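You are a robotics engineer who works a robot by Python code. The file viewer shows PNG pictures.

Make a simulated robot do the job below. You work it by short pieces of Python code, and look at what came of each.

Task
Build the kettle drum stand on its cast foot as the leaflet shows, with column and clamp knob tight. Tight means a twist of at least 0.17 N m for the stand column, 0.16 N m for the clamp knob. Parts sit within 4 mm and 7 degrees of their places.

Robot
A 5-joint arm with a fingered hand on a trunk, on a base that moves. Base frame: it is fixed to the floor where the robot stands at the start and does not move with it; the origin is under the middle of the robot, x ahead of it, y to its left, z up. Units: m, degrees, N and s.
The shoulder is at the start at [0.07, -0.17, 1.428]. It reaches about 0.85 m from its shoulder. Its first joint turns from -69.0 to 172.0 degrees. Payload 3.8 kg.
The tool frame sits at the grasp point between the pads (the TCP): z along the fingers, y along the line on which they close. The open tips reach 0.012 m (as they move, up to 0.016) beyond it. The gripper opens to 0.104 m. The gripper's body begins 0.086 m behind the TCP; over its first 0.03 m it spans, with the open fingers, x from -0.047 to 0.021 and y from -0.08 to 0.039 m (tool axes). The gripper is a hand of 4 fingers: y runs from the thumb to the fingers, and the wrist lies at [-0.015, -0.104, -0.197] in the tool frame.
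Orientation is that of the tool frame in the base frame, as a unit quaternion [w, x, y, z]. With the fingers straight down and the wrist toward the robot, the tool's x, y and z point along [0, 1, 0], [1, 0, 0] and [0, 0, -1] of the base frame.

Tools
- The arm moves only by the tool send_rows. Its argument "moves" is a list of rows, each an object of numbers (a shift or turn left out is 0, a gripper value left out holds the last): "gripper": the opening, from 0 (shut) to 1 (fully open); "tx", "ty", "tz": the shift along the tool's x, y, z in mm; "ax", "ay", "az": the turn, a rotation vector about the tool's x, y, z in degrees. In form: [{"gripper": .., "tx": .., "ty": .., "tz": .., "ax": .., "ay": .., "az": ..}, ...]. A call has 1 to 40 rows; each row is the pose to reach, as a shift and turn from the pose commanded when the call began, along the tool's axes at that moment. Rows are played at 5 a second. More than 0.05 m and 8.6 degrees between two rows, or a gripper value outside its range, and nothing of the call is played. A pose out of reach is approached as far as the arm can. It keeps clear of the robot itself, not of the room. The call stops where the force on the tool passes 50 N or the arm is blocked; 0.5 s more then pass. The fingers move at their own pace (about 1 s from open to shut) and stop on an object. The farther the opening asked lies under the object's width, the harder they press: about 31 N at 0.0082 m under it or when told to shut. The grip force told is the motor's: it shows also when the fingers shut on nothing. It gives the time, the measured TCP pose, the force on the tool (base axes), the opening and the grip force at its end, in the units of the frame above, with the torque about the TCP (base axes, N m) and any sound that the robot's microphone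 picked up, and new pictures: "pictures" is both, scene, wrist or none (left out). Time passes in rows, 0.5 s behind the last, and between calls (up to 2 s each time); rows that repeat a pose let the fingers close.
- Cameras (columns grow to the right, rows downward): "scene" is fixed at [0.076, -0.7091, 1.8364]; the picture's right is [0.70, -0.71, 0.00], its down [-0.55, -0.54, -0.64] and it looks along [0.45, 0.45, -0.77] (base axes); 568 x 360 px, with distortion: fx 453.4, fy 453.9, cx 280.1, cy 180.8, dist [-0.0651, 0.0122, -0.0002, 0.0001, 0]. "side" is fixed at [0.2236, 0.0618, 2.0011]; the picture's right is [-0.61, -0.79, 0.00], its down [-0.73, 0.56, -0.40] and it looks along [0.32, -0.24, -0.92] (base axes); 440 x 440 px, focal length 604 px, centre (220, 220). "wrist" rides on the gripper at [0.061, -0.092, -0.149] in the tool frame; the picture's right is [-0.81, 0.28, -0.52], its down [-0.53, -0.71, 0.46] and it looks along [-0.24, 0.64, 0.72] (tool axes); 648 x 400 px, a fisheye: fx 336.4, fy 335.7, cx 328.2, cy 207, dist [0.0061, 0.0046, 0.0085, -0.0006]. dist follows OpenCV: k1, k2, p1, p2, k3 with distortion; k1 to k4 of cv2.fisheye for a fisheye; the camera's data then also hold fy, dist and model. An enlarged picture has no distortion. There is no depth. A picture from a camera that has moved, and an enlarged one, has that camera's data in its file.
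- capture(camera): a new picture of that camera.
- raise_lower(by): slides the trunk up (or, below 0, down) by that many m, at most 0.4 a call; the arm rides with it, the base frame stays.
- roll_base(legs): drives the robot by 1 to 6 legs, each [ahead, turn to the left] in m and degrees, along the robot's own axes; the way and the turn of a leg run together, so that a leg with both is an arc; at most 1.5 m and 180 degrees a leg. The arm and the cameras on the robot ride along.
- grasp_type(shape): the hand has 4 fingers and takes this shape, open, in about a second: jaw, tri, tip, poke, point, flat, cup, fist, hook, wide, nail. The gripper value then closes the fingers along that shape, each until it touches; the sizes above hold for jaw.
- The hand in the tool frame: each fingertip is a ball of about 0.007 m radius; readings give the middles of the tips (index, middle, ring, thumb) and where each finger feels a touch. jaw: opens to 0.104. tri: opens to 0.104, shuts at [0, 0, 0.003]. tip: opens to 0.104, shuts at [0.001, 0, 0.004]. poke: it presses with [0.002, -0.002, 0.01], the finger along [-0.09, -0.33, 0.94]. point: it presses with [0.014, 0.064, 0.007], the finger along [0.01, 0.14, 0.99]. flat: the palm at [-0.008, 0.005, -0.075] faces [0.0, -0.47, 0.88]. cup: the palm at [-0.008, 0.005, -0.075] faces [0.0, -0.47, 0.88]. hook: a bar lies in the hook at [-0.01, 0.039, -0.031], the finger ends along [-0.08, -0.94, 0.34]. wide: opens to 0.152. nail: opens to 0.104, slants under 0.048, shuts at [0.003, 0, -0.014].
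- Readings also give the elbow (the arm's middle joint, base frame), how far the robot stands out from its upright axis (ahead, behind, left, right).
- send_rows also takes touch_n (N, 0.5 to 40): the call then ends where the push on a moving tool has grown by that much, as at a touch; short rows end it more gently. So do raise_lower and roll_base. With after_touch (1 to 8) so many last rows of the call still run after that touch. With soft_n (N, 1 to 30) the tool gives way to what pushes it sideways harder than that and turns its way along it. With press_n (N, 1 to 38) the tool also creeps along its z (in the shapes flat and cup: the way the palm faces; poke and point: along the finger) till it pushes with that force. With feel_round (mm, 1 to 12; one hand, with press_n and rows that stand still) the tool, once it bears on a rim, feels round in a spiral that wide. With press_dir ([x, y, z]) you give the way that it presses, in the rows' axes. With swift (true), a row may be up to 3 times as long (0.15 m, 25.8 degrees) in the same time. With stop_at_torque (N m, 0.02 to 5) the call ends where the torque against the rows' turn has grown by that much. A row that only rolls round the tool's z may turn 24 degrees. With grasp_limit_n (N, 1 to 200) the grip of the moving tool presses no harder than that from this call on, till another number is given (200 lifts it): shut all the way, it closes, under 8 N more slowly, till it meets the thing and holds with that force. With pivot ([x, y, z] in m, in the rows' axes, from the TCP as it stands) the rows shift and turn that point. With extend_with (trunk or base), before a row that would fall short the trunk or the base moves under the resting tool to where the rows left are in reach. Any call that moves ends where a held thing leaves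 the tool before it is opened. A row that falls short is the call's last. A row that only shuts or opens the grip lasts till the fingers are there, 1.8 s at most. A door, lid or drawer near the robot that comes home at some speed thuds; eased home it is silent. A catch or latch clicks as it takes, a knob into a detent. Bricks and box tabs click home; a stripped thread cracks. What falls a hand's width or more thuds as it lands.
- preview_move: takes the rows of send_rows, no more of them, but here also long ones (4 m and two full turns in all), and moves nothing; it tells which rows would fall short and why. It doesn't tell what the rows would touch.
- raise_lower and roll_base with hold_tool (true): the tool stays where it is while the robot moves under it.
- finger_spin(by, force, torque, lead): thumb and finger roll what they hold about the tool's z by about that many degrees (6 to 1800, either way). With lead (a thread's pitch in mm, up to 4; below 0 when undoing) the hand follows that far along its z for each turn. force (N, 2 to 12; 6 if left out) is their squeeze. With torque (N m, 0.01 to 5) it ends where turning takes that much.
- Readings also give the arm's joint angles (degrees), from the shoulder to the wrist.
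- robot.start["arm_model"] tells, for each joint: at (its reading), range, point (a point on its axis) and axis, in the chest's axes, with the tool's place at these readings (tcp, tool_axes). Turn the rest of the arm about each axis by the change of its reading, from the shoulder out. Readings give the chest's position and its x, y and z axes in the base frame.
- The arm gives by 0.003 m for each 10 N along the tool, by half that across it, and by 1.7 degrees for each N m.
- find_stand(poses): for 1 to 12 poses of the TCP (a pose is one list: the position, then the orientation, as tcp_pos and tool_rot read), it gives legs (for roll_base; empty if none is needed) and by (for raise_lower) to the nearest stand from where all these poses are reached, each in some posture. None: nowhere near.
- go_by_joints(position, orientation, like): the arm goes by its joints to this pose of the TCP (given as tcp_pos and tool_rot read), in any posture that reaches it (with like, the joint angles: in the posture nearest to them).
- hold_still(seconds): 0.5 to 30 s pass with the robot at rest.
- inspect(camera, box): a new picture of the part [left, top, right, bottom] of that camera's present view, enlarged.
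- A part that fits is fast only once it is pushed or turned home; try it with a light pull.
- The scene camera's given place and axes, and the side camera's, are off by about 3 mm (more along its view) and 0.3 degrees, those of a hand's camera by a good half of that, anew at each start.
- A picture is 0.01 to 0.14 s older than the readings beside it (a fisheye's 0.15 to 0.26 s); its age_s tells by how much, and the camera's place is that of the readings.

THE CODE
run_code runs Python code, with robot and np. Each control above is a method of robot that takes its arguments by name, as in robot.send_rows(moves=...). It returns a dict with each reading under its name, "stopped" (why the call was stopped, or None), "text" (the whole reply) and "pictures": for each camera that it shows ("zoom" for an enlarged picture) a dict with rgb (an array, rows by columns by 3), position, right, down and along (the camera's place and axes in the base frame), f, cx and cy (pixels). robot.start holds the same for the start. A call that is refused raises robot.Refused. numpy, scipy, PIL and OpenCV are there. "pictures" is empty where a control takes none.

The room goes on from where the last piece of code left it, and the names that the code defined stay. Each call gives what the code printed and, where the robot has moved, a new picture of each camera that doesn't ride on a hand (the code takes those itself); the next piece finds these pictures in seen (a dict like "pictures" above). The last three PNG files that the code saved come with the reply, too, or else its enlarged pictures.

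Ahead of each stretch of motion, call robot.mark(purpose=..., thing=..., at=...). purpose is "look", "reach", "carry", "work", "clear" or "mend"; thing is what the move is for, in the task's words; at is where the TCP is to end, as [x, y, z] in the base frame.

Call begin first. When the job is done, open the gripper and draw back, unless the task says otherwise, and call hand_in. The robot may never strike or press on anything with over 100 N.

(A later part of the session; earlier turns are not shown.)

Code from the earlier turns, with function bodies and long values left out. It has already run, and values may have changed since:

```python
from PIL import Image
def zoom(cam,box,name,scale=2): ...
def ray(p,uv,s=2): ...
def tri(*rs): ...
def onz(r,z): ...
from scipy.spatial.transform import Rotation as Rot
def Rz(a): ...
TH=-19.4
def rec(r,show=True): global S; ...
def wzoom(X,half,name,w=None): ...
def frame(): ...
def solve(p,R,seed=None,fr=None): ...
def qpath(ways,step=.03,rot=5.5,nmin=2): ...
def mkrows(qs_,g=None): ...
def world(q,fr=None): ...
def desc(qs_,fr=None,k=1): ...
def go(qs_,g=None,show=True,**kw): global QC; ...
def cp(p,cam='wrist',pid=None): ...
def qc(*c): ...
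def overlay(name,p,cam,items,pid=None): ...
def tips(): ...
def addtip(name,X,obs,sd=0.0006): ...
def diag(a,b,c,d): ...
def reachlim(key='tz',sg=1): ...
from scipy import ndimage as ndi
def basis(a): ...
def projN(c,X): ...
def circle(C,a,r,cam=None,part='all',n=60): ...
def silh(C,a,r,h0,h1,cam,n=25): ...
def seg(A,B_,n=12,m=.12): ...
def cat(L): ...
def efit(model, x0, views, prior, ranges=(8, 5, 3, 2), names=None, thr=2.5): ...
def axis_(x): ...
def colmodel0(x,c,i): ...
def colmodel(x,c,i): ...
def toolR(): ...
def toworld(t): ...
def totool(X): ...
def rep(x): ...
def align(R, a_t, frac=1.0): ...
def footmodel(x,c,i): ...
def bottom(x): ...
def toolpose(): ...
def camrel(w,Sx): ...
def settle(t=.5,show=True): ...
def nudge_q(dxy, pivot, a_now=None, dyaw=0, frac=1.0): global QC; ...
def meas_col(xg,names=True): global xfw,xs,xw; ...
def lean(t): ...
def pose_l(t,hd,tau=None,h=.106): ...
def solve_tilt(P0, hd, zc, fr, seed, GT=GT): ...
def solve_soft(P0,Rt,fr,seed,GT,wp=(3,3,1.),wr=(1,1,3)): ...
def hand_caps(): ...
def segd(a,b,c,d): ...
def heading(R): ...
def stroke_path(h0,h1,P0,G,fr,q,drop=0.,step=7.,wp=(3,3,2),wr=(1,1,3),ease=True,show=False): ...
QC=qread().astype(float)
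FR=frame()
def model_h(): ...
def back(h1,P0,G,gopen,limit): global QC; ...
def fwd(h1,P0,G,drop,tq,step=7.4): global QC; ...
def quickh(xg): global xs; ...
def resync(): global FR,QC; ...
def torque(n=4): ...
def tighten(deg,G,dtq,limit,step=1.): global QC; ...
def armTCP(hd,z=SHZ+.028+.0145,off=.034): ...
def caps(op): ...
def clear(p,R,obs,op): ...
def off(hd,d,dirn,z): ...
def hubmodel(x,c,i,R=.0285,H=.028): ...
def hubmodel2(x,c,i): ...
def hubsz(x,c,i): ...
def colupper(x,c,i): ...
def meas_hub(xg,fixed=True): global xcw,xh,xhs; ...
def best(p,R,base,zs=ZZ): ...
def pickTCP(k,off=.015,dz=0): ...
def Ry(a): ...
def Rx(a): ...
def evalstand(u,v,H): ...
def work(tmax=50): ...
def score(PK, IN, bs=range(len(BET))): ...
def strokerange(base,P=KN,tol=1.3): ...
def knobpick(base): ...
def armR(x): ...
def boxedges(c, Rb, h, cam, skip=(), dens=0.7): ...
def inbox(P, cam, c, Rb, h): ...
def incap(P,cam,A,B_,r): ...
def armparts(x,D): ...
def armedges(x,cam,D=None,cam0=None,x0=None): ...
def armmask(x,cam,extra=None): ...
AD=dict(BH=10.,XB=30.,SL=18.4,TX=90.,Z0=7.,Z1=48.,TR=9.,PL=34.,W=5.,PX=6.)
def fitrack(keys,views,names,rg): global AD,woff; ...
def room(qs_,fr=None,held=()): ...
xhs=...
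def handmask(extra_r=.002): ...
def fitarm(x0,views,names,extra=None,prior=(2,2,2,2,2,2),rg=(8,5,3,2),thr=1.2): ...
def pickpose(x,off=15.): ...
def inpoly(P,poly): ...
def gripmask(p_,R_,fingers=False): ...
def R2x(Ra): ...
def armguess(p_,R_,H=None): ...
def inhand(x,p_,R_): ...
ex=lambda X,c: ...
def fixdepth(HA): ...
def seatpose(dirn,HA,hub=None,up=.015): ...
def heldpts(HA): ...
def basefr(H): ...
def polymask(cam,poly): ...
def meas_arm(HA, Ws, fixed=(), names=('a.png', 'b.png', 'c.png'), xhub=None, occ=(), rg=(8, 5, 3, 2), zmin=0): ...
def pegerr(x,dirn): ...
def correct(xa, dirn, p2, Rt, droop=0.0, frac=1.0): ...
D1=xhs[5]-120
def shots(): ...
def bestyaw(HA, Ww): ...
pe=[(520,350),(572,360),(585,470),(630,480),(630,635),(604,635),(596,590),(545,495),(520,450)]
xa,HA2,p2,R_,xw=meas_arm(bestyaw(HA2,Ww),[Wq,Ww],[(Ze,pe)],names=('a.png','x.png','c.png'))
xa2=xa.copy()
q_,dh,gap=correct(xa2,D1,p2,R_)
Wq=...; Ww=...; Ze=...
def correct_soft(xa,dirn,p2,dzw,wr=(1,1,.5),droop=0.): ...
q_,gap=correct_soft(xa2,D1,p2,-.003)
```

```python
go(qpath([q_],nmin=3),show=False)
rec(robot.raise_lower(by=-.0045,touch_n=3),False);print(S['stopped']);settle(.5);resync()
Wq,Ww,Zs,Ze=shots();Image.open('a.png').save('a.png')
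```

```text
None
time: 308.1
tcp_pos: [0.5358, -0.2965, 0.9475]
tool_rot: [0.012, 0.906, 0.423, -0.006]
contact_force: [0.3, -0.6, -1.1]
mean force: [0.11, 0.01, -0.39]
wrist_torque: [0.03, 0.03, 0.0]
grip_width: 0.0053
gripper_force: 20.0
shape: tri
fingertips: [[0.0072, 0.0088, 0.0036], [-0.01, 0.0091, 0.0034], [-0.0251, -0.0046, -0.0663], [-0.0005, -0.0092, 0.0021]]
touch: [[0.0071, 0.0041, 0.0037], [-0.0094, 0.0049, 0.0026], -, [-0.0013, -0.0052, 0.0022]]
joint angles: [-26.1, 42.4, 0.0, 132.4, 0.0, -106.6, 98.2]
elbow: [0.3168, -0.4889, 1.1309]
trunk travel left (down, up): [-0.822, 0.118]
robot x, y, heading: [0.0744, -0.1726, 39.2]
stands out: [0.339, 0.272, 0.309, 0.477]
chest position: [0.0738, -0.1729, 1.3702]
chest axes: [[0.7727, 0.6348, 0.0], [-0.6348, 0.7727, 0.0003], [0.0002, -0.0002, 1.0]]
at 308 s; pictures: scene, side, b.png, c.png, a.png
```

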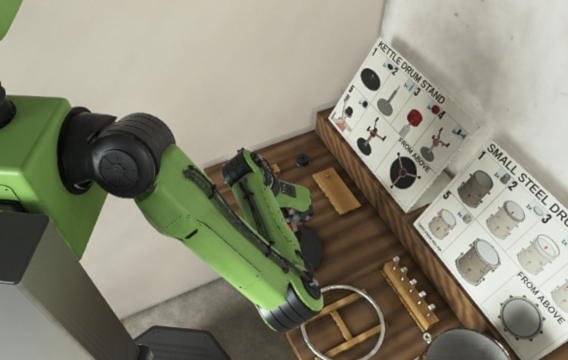

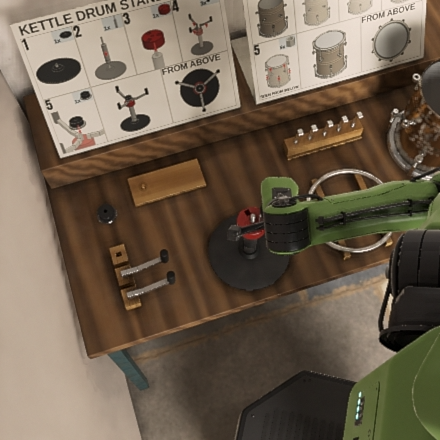

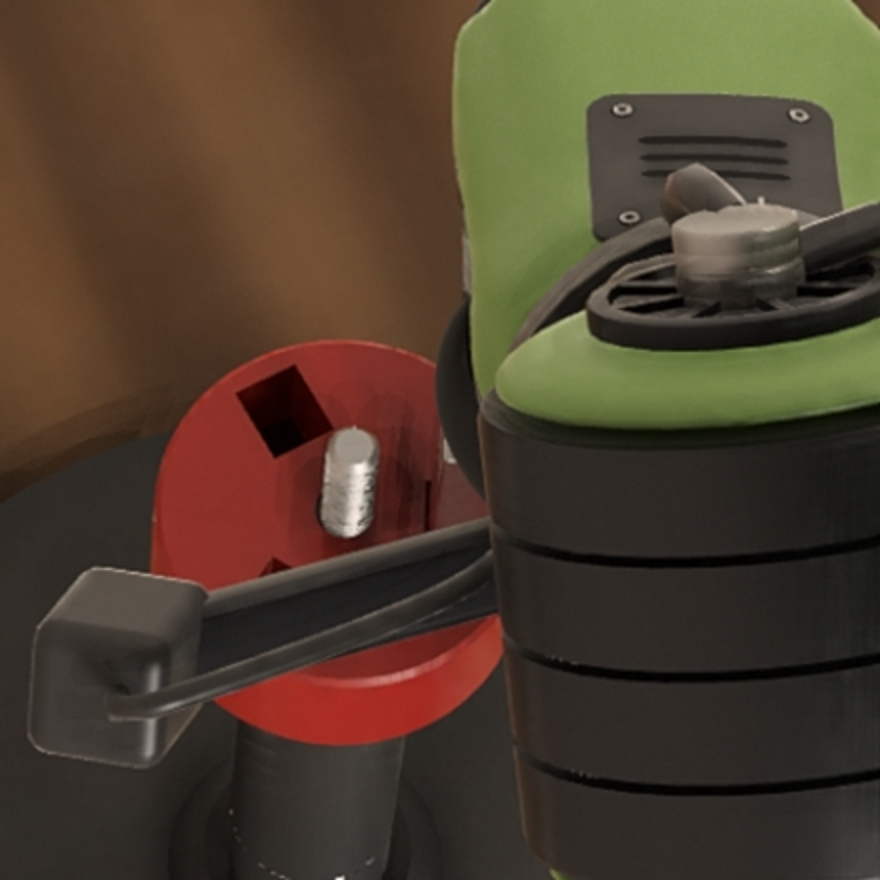

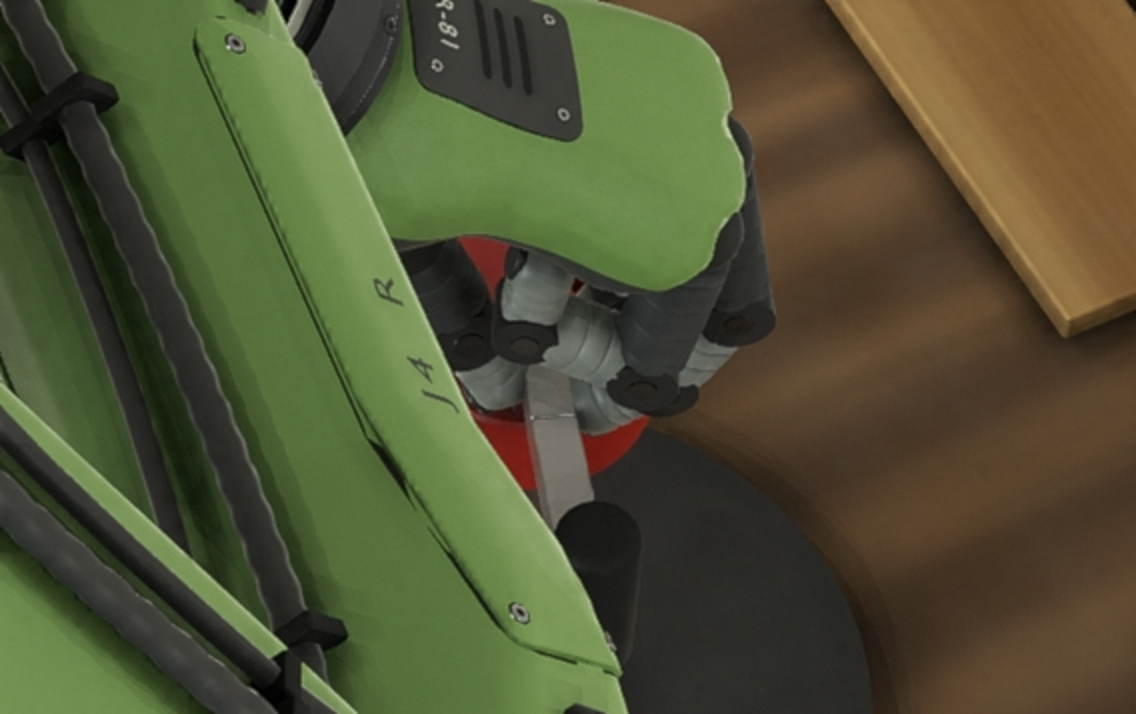

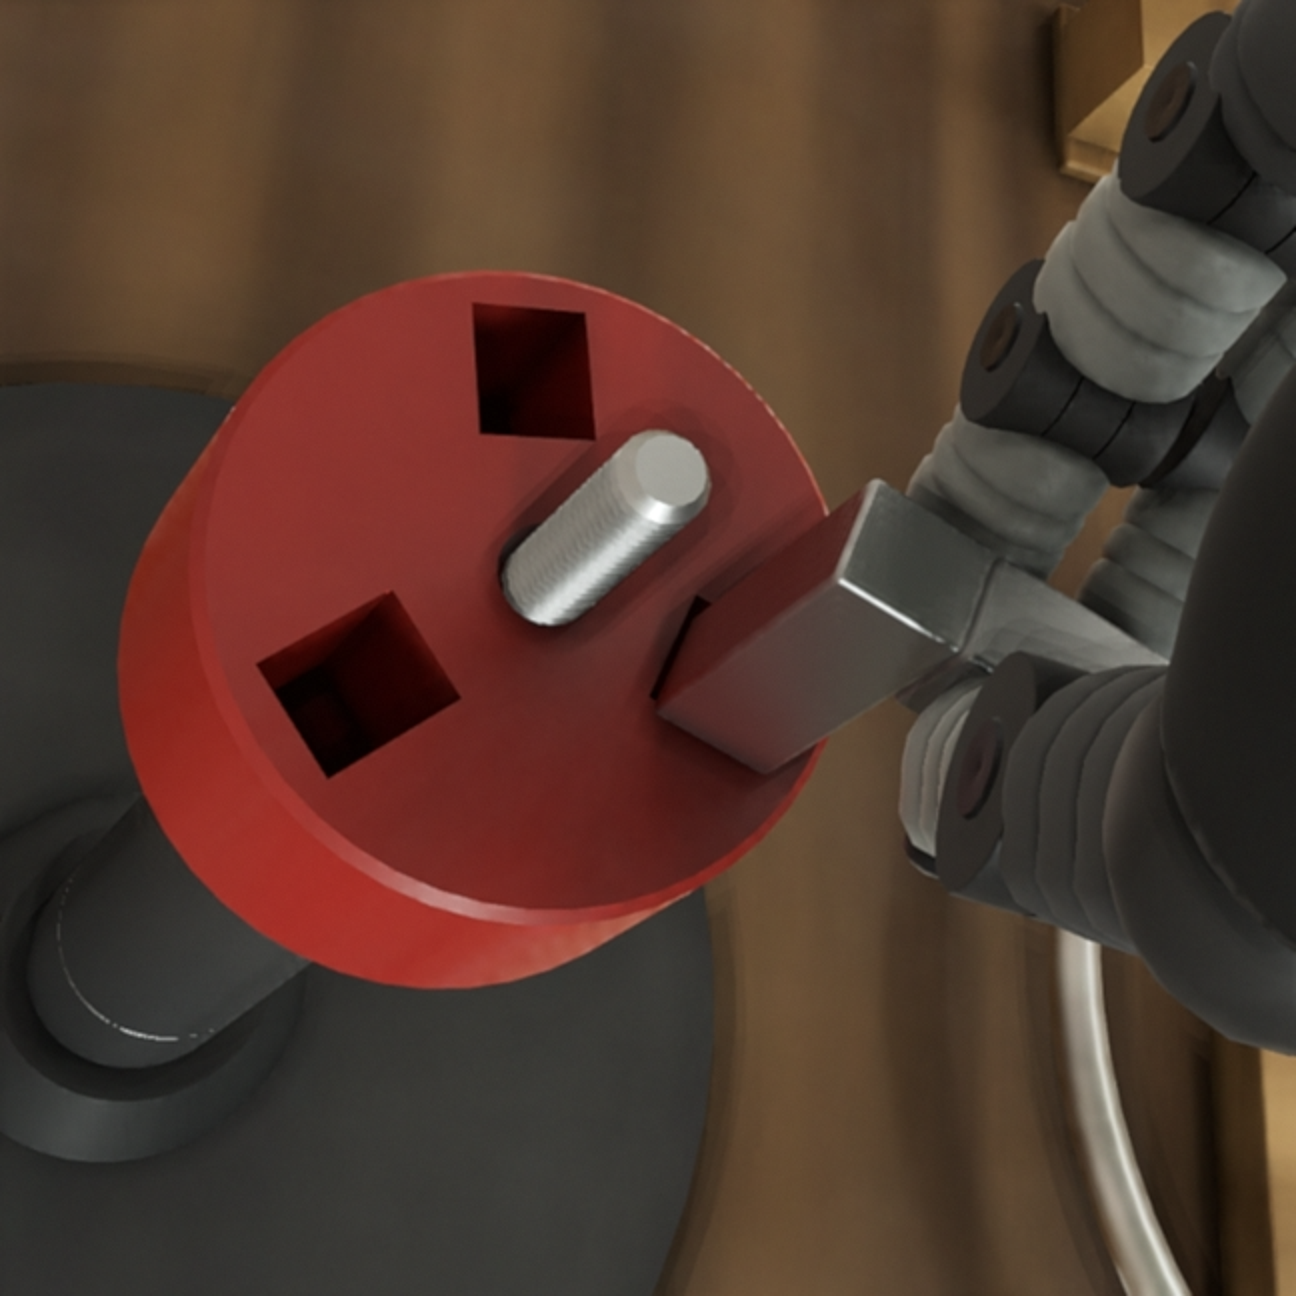

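```python
Zs2=cp(zoom('side',[250,208,276,234],'b.png'),'side');Ze2=cp(zoom('scene',[272,215,328,250],'c.png'),'scene')
p_,R_=toolpose();Wn=cp(wzoom(p_+R_@[.012,0,.02],45,'a.png'))
```

```text
at 308 s; pictures: b.png, c.png, a.png
```

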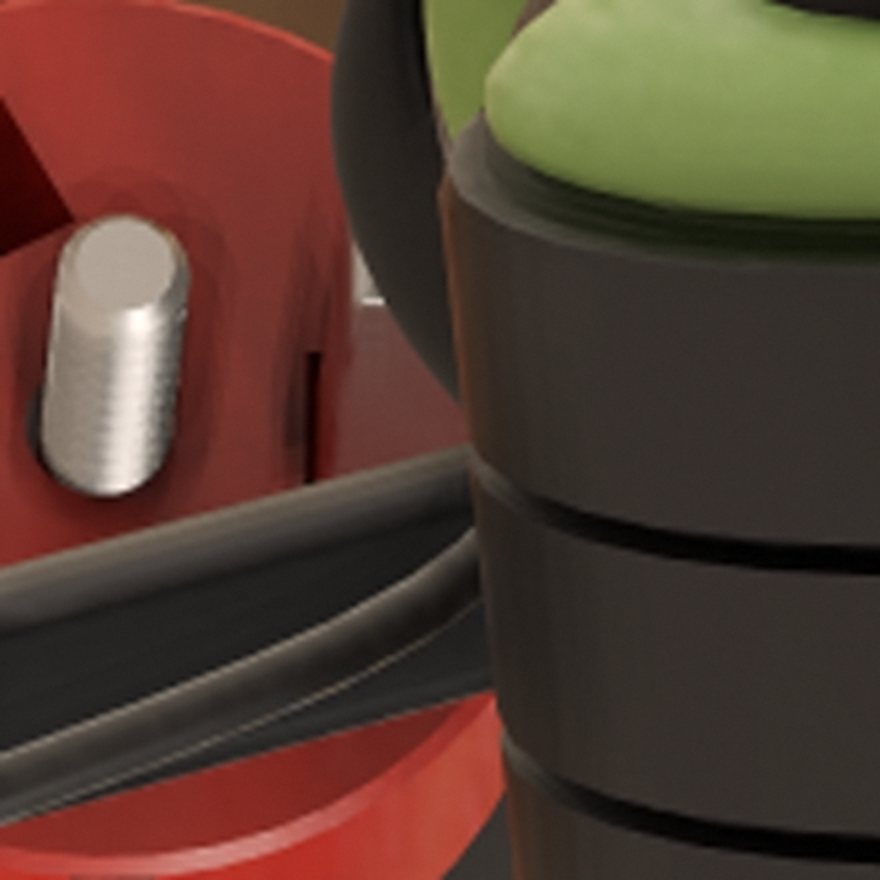

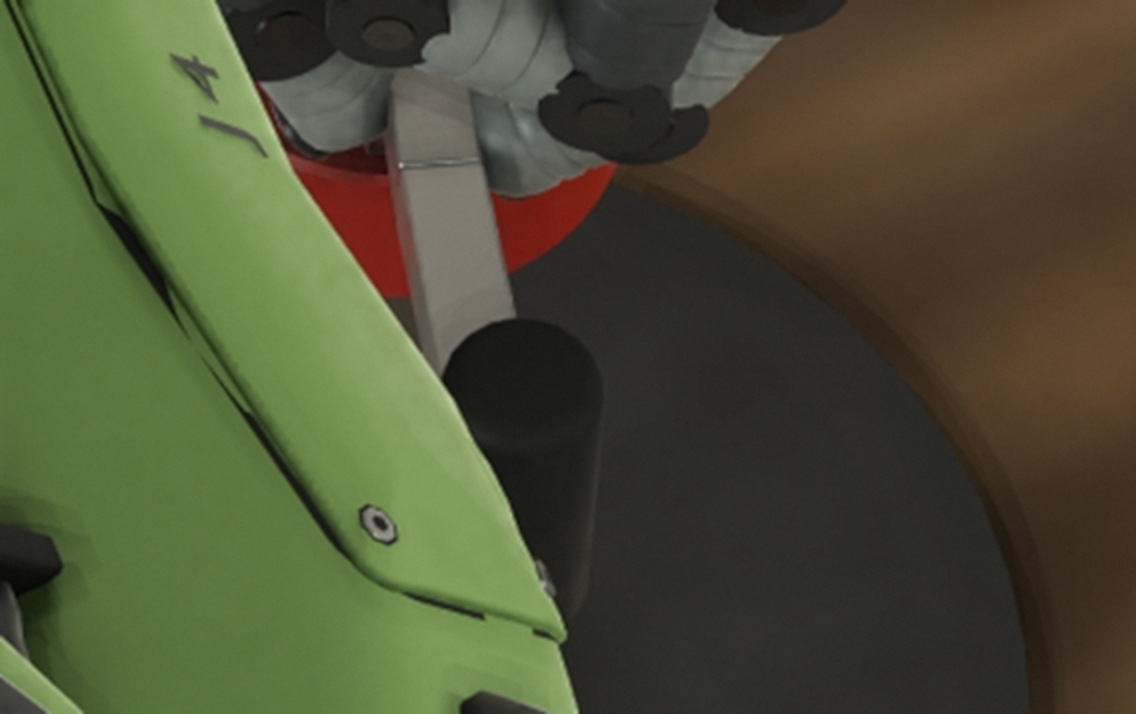

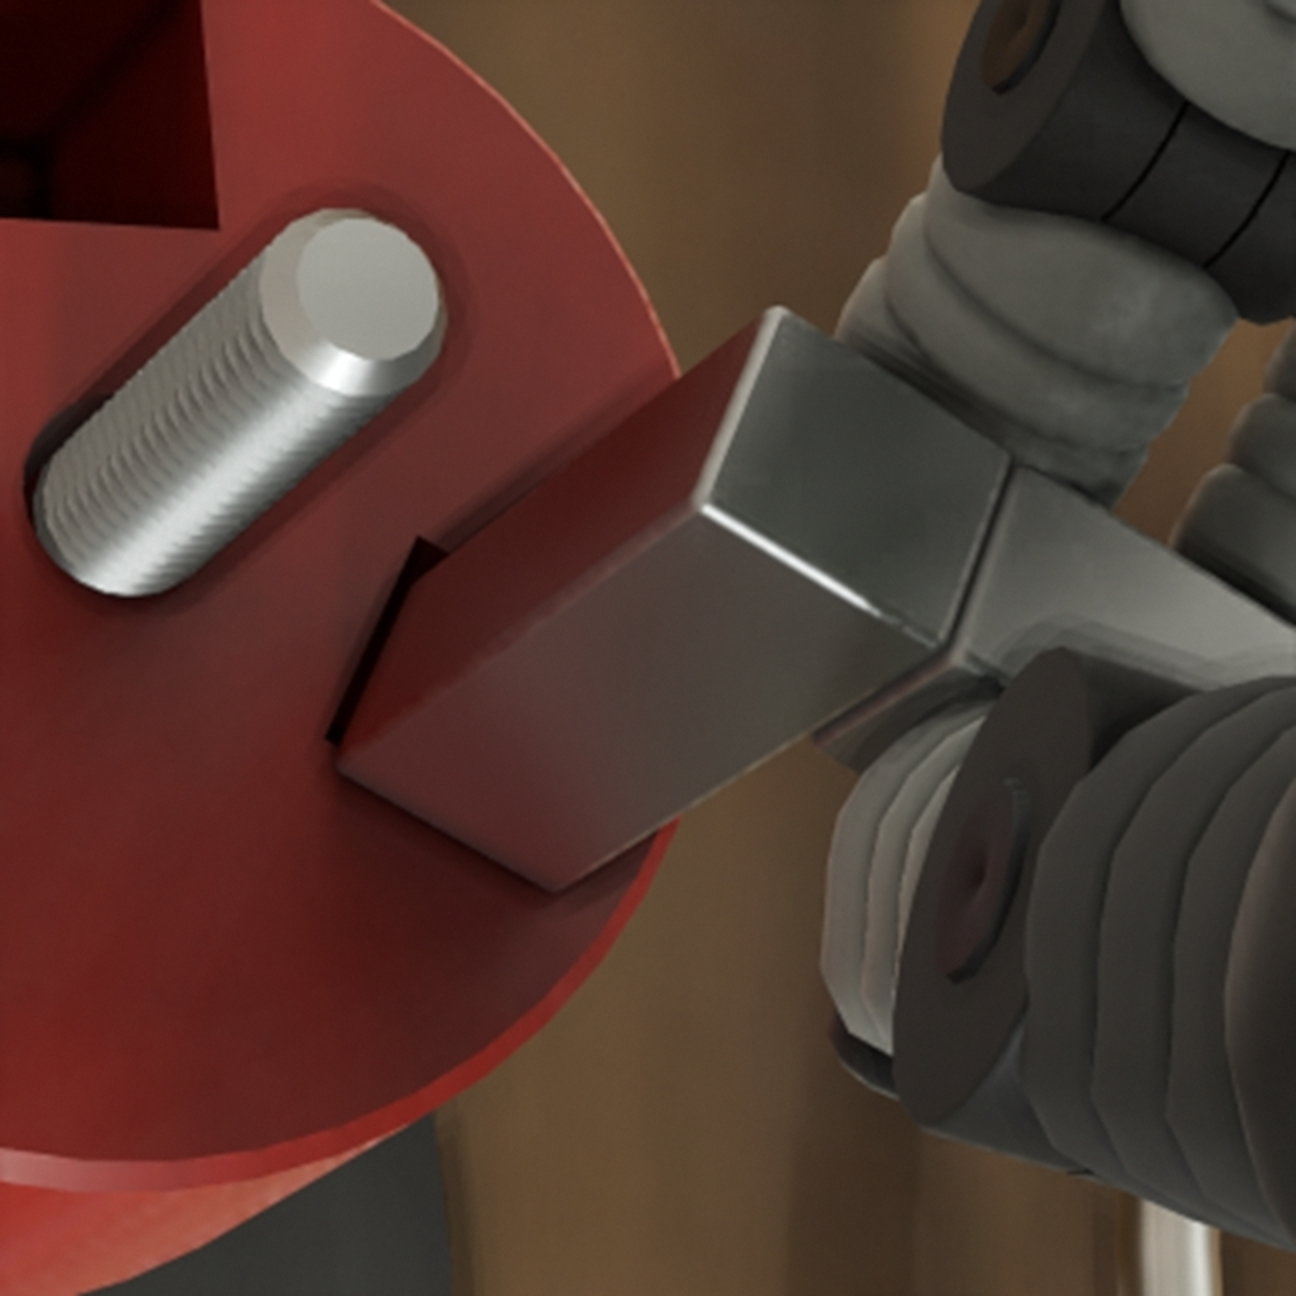

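```python
pe=[(385,85),(480,95),(525,310),(620,320),(620,600),(568,605),(470,420),(385,270)]
xa,HA2,p2,R_,xw=meas_arm(bestyaw(HA2,Ww),[Wq,Ww],[(Ze2,pe)],names=('a.png','x.png','c.png'));pegerr(xa,D1)
Wc=dict(Wn,position=Wn['position']+p2-p_);Rd=Rz(TH+D1);S0=xhs[:3]+Rd@np.array([19.1,0,0])
def loc(X): return Rd.T@(X*1000-S0)
for uv in((327,740),(420,538),(336,768),(558,892),(412,580)): print(uv,'on hub plane',loc(onz(ray(Wc,uv),xhs[2]/1000)))
print('side socket far corner',loc(onz(ray(Zs2,(307,352)),xhs[2]/1000)),'peg edge',loc(onz(ray(Zs2,(322,365)),xhs[2]/1000)))
X,e=tri(ray(Wc,(701,507)),ray(Zs2,(359,302)));print('top near inner corner',loc(X),e)
print('ray dirs',Rd.T@ray(Wc,(336,768))[1],Rd.T@ray(Zs2,(322,365))[1],Rd.T@ray(Ze2,(440,160))[1])
for z in(31,32,33,34): print(z,'bend',[loc(onz(ray(Ze2,uv),xhs[2]/1000+z/1000)).round(2) for uv in((399,167),(484,161))],'top',[loc(onz(ray(Wc,uv),xhs[2]/1000+z/1000)).round(2) for uv in((778,306),(699,505),(945,648),(1012,455))])
```

```text
yaw start -7.105427357601002e-15
fit [ 557.76 -272.19  915.76    0.34   -0.21    9.81] sd [0.02 0.03 0.07 0.06 0.06 0.05] inliers 209 of 212
wrist offset [-0.6245  0.4047  1.1154] socket heading 9.806276841399253
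fit [ 544.05 -286.34  949.48 -110.24    0.61   -0.52] sd [0.03 0.03 0.05 0.04 0.04 0.07] inliers 238 of 308
fit [ 544.06 -286.35  949.46 -110.25    0.6    -0.53] sd [0.03 0.03 0.05 0.04 0.04 0.07] inliers 236 of 309
in hand [12.3497  0.2868 -1.7168] [ 1.4487  1.8941 -0.2094]
peg end - socket (radial, tangential, up) mm [ 0.0902 -1.1257 -2.1069] yaw -0.13 droop 0.60 roll -0.53
(327, 740) on hub plane [-6.3579 -5.3916  0.    ]
(420, 538) on hub plane [-6.3334  5.2986  0.    ]
(336, 768) on hub plane [-5.4744 -6.3182  0.    ]
(558, 892) on hub plane [ 6.0086 -6.2614  0.    ]
(412, 580) on hub plane [-5.8649  3.2945  0.    ]
side socket far corner [-6.4293  5.2639 -0.    ] peg edge [-5.5031  4.4264 -0.    ]
top near inner corner [-5.1178 -6.0317 33.497 ] [0.04, 0.04]
ray dirs [ 0.222   0.426  -0.8771] [ 0.0479  0.4004 -0.9151] [-0.5562  0.0861 -0.8266]
31 bend [array([28.69, -5.61, 31.  ]), array([28.89,  4.37, 31.  ])] top [array([-4.56,  5.27, 31.  ]), array([-4.46, -4.46, 31.  ]), array([ 7.22, -4.31, 31.  ]), array([ 7.13,  5.06, 31.  ])]
32 bend [array([29.36, -5.71, 32.  ]), array([29.56,  4.26, 32.  ])] top [array([-4.88,  4.6 , 32.  ]), array([-4.77, -5.06, 32.  ]), array([ 6.83, -4.91, 32.  ]), array([ 6.74,  4.4 , 32.  ])]
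33 bend [array([30.03, -5.81, 33.  ]), array([30.23,  4.15, 33.  ])] top [array([-5.19,  3.94, 33.  ]), array([-5.08, -5.66, 33.  ]), array([ 6.44, -5.51, 33.  ]), array([ 6.35,  3.73, 33.  ])]
34 bend [array([30.71, -5.9 , 34.  ]), array([30.9 ,  4.04, 34.  ])] top [array([-5.5 ,  3.27, 34.  ]), array([-5.39, -6.26, 34.  ]), array([ 6.05, -6.11, 34.  ]), array([ 5.96,  3.07, 34.  ])]
at 308 s; pictures: a.png, x.png, c.png
```

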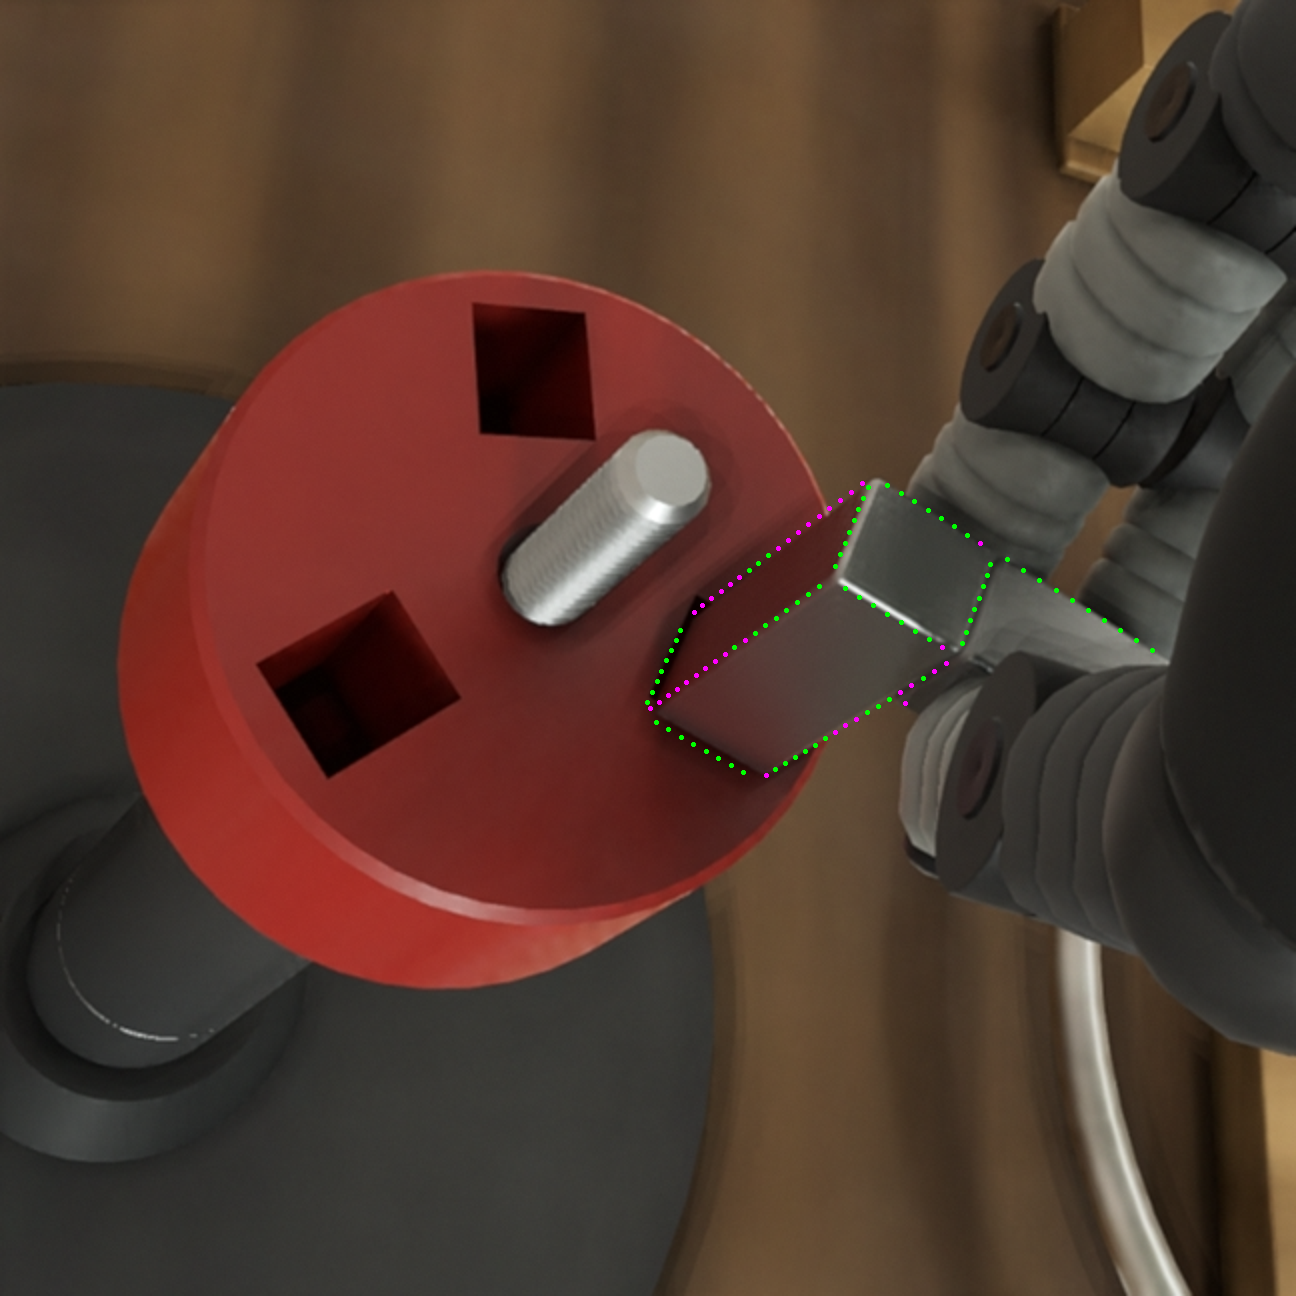

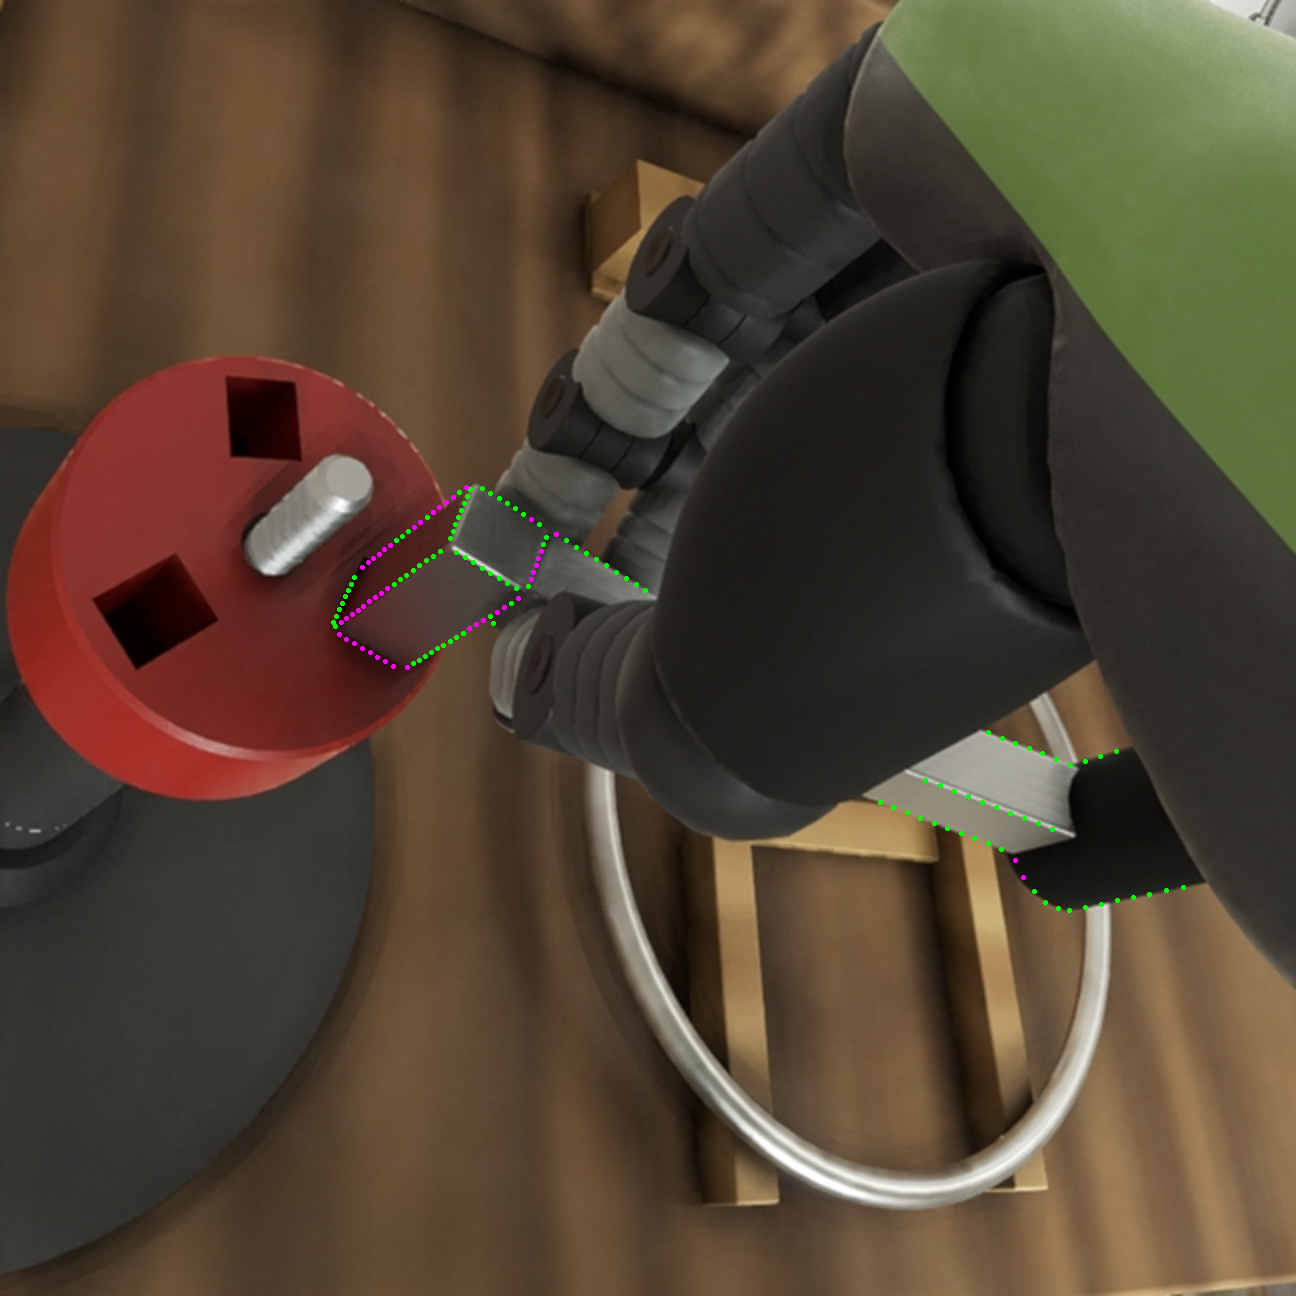

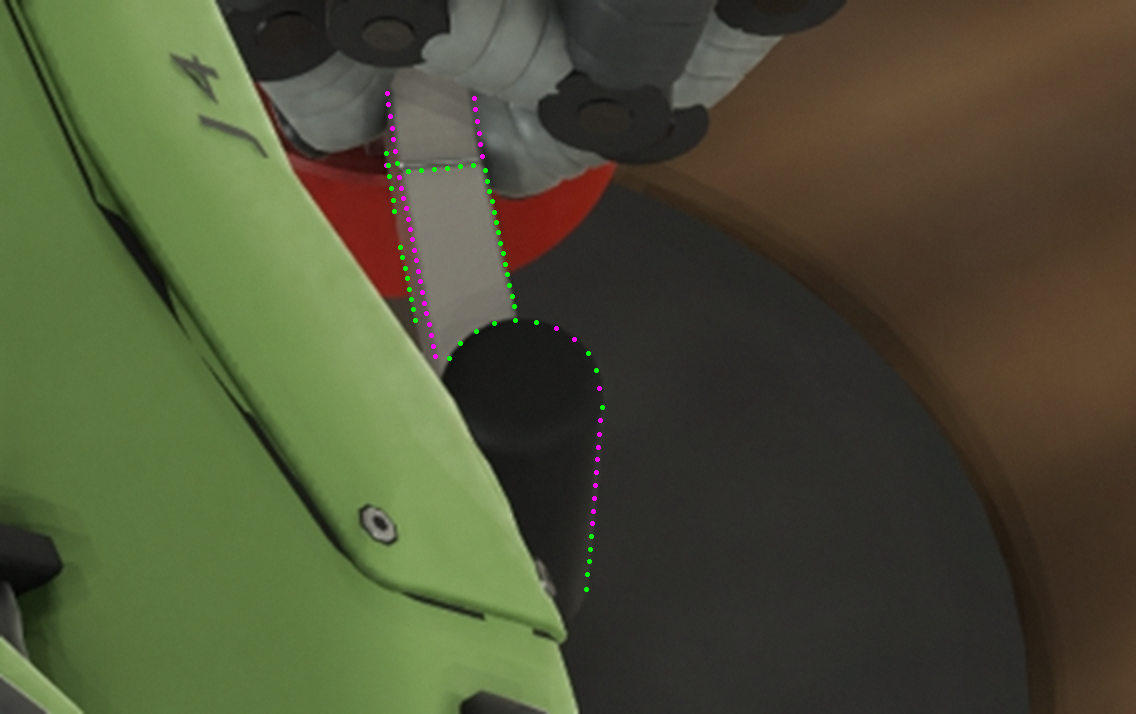

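```python
AD['PL']=33.
def pegpath(xa,p2,dirn,offs,rot=(0,0,0),wr=(1,1,.5)):
    # offs: list of (radial,tangential,up) mm shifts of the peg's end; rot: (roll,droop,yaw) change in deg
    resync();p,R=world(QC,FR);Rd=Rz(TH+dirn)
    rel=xa[:3]/1000+armR(xa)@np.array([0,0,-AD['PL']])/1000-p2;dR=Rot.from_rotvec(np.radians(Rd@np.array(rot,float))).as_matrix();q=QC;out=[]
    for o in offs:
        q,e=solve_soft(p+rel+Rd@np.array(o,float)/1000,dR@R,FR,q,R.T@rel,wp=(10,10,5),wr=wr);out.append(q)
    print('last rot err',(Rd.T@e[3:]).round(2),'q',q.round(1));return out
path=pegpath(xa,p2,D1,[(-.1,.8,.6),(-.2,1.6,.6),(-.2,1.6,.3),(-.2,1.6,-1),(-.2,1.6,-2.5),(-.2,1.6,-4)],rot=(.8,-.3,0))
go(path,show=False,touch_n=3);print(S['stopped']);settle(.5)
p_,R_=toolpose();Wn=cp(wzoom(p_+R_@[.012,0,.02],45,'a.png'))
```

```text
last rot err [-0.92  0.11  0.33] q [ -26.2   42.3  131.6 -105.6   97.8]
None
time: 310.1
tcp_pos: [0.5377, -0.2975, 0.9431]
tool_rot: [0.011, 0.904, 0.427, -0.007]
contact_force: [0.2, -0.3, -0.9]
mean force: [-0.01, 0.22, -0.44]
wrist_torque: [0.03, -0.02, 0.02]
grip_width: 0.0054
gripper_force: 20.0
shape: tri
fingertips: [[0.0072, 0.0088, 0.0036], [-0.0089, 0.0093, 0.0035], [-0.0251, -0.0046, -0.0663], [-0.0005, -0.0092, 0.0021]]
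touch: [[0.0069, 0.0042, 0.0034], [-0.0093, 0.0039, 0.0027], -, [-0.0004, -0.0059, 0.0017]]
joint angles: [-26.4, 42.5, 0.0, 131.6, 0.0, -105.2, 98.0]
elbow: [0.3173, -0.4902, 1.1312]
trunk travel left (down, up): [-0.822, 0.118]
robot x, y, heading: [0.0744, -0.1726, 39.2]
stands out: [0.339, 0.272, 0.309, 0.477]
chest position: [0.0738, -0.1729, 1.3702]
chest axes: [[0.7727, 0.6348, 0.0], [-0.6348, 0.7727, 0.0003], [0.0002, -0.0002, 1.0]]
at 310 s; pictures: scene, side, a.png
```

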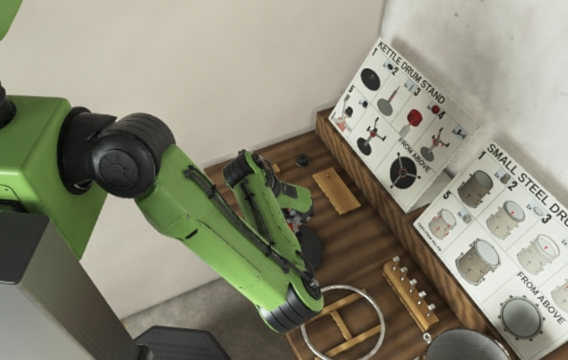

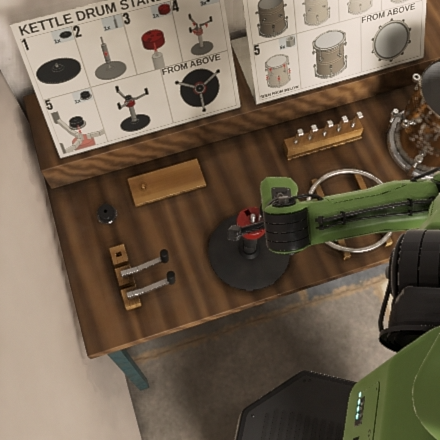

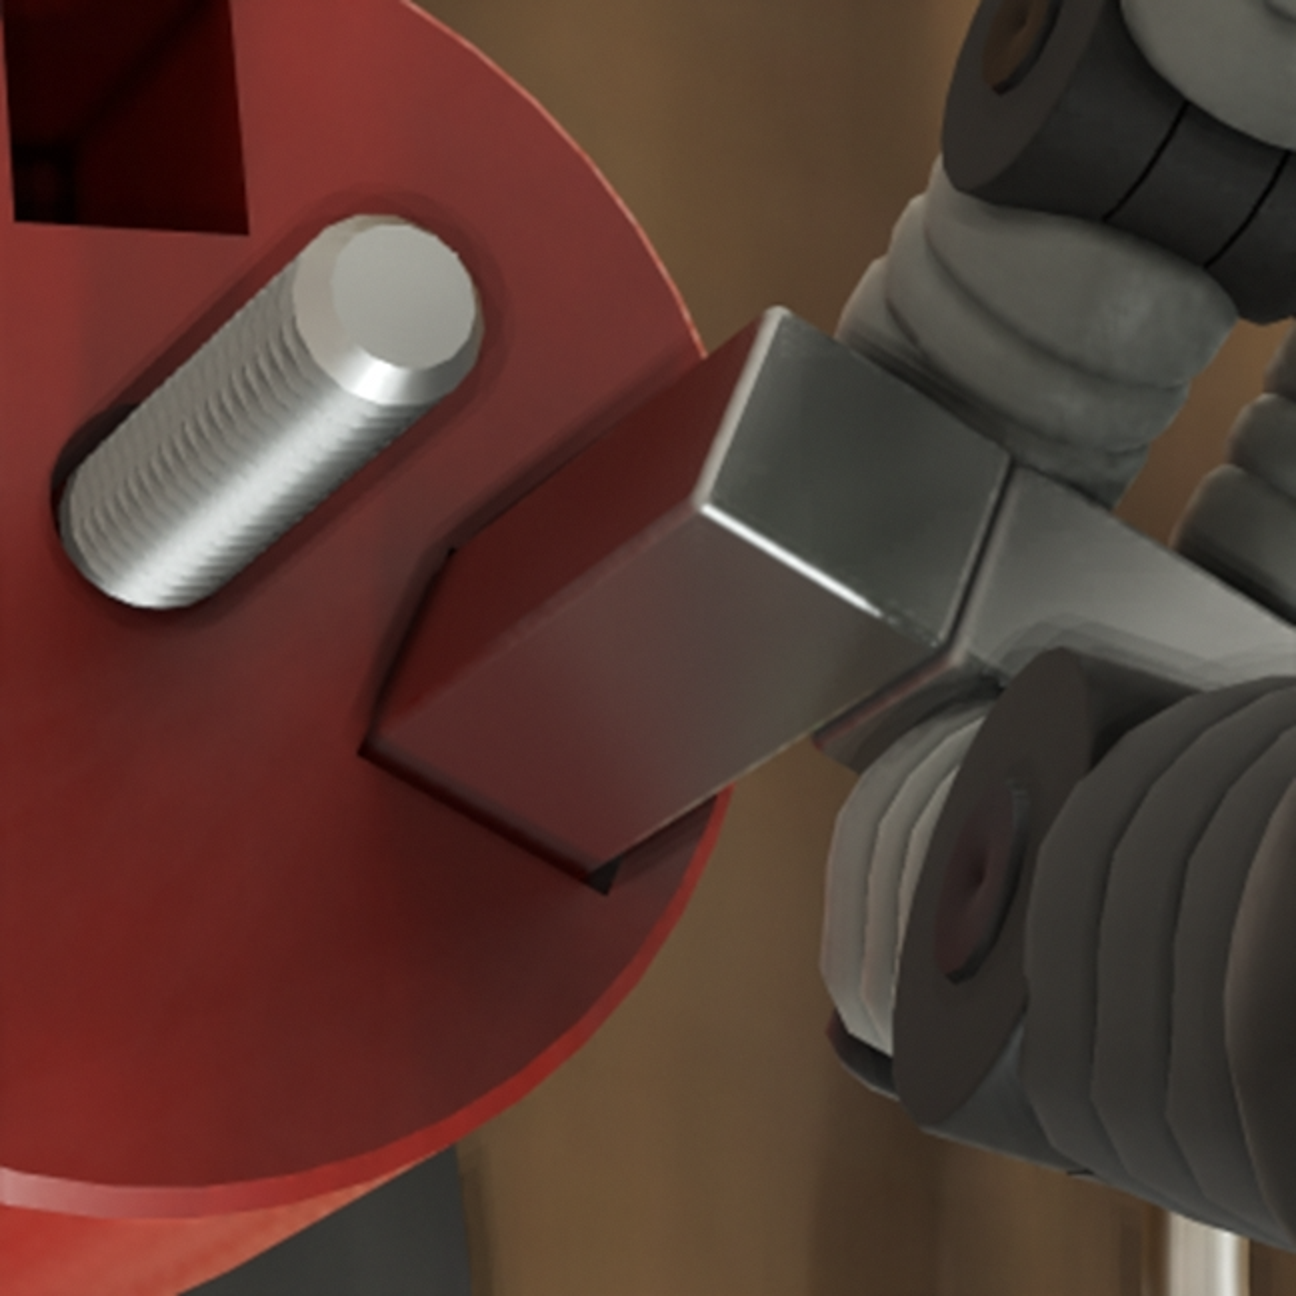

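```python
rec(robot.raise_lower(by=-.018,touch_n=4),True);settle(.5,False);print(S['tcp_pos'],S['mean force'],S['touch'])
p_,R_=toolpose();Wn=cp(wzoom(p_+R_@[.012,0,.01],60,'a.png'))
```

```text
time: 312.0
tcp_pos: [0.5372, -0.2966, 0.9278]
tool_rot: [0.01, 0.904, 0.427, -0.004]
contact_force: [-0.5, 0.1, 1.2]
wrist_torque: [0.05, -0.02, 0.01]
grip_width: 0.0058
gripper_force: 19.8
shape: tri
fingertips: [[0.0072, 0.0088, 0.0036], [-0.0089, 0.0093, 0.0035], [-0.0251, -0.0046, -0.0663], [-0.0005, -0.0092, 0.0021]]
touch: [[0.0073, 0.0054, 0.0041], [-0.0094, 0.0037, 0.0022], -, [-0.0004, -0.0063, 0.0032]]
joint angles: [-26.4, 42.5, 0.0, 131.7, 0.0, -105.2, 98.1]
elbow: [0.3131, -0.4919, 1.1177]
trunk travel left (down, up): [-0.806, 0.134]
robot x, y, heading: [0.0744, -0.1726, 39.2]
stands out: [0.339, 0.272, 0.309, 0.477]
chest position: [0.0741, -0.1748, 1.3545]
chest axes: [[0.7727, 0.6348, 0.0001], [-0.6348, 0.7727, 0.0001], [0.0, -0.0002, 1.0]]
stopped: the force on the tool changed by as much as was asked; the commanded pose is now the measured one
[0.5372, -0.2966, 0.9278] [-0.32, 0.41, 1.16] [[0.0088, 0.0044, 0.0047], [-0.0105, 0.004, 0.0022], None, [-0.0005, -0.0061, 0.0013]]
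at 313 s; pictures: scene, side, a.png
```

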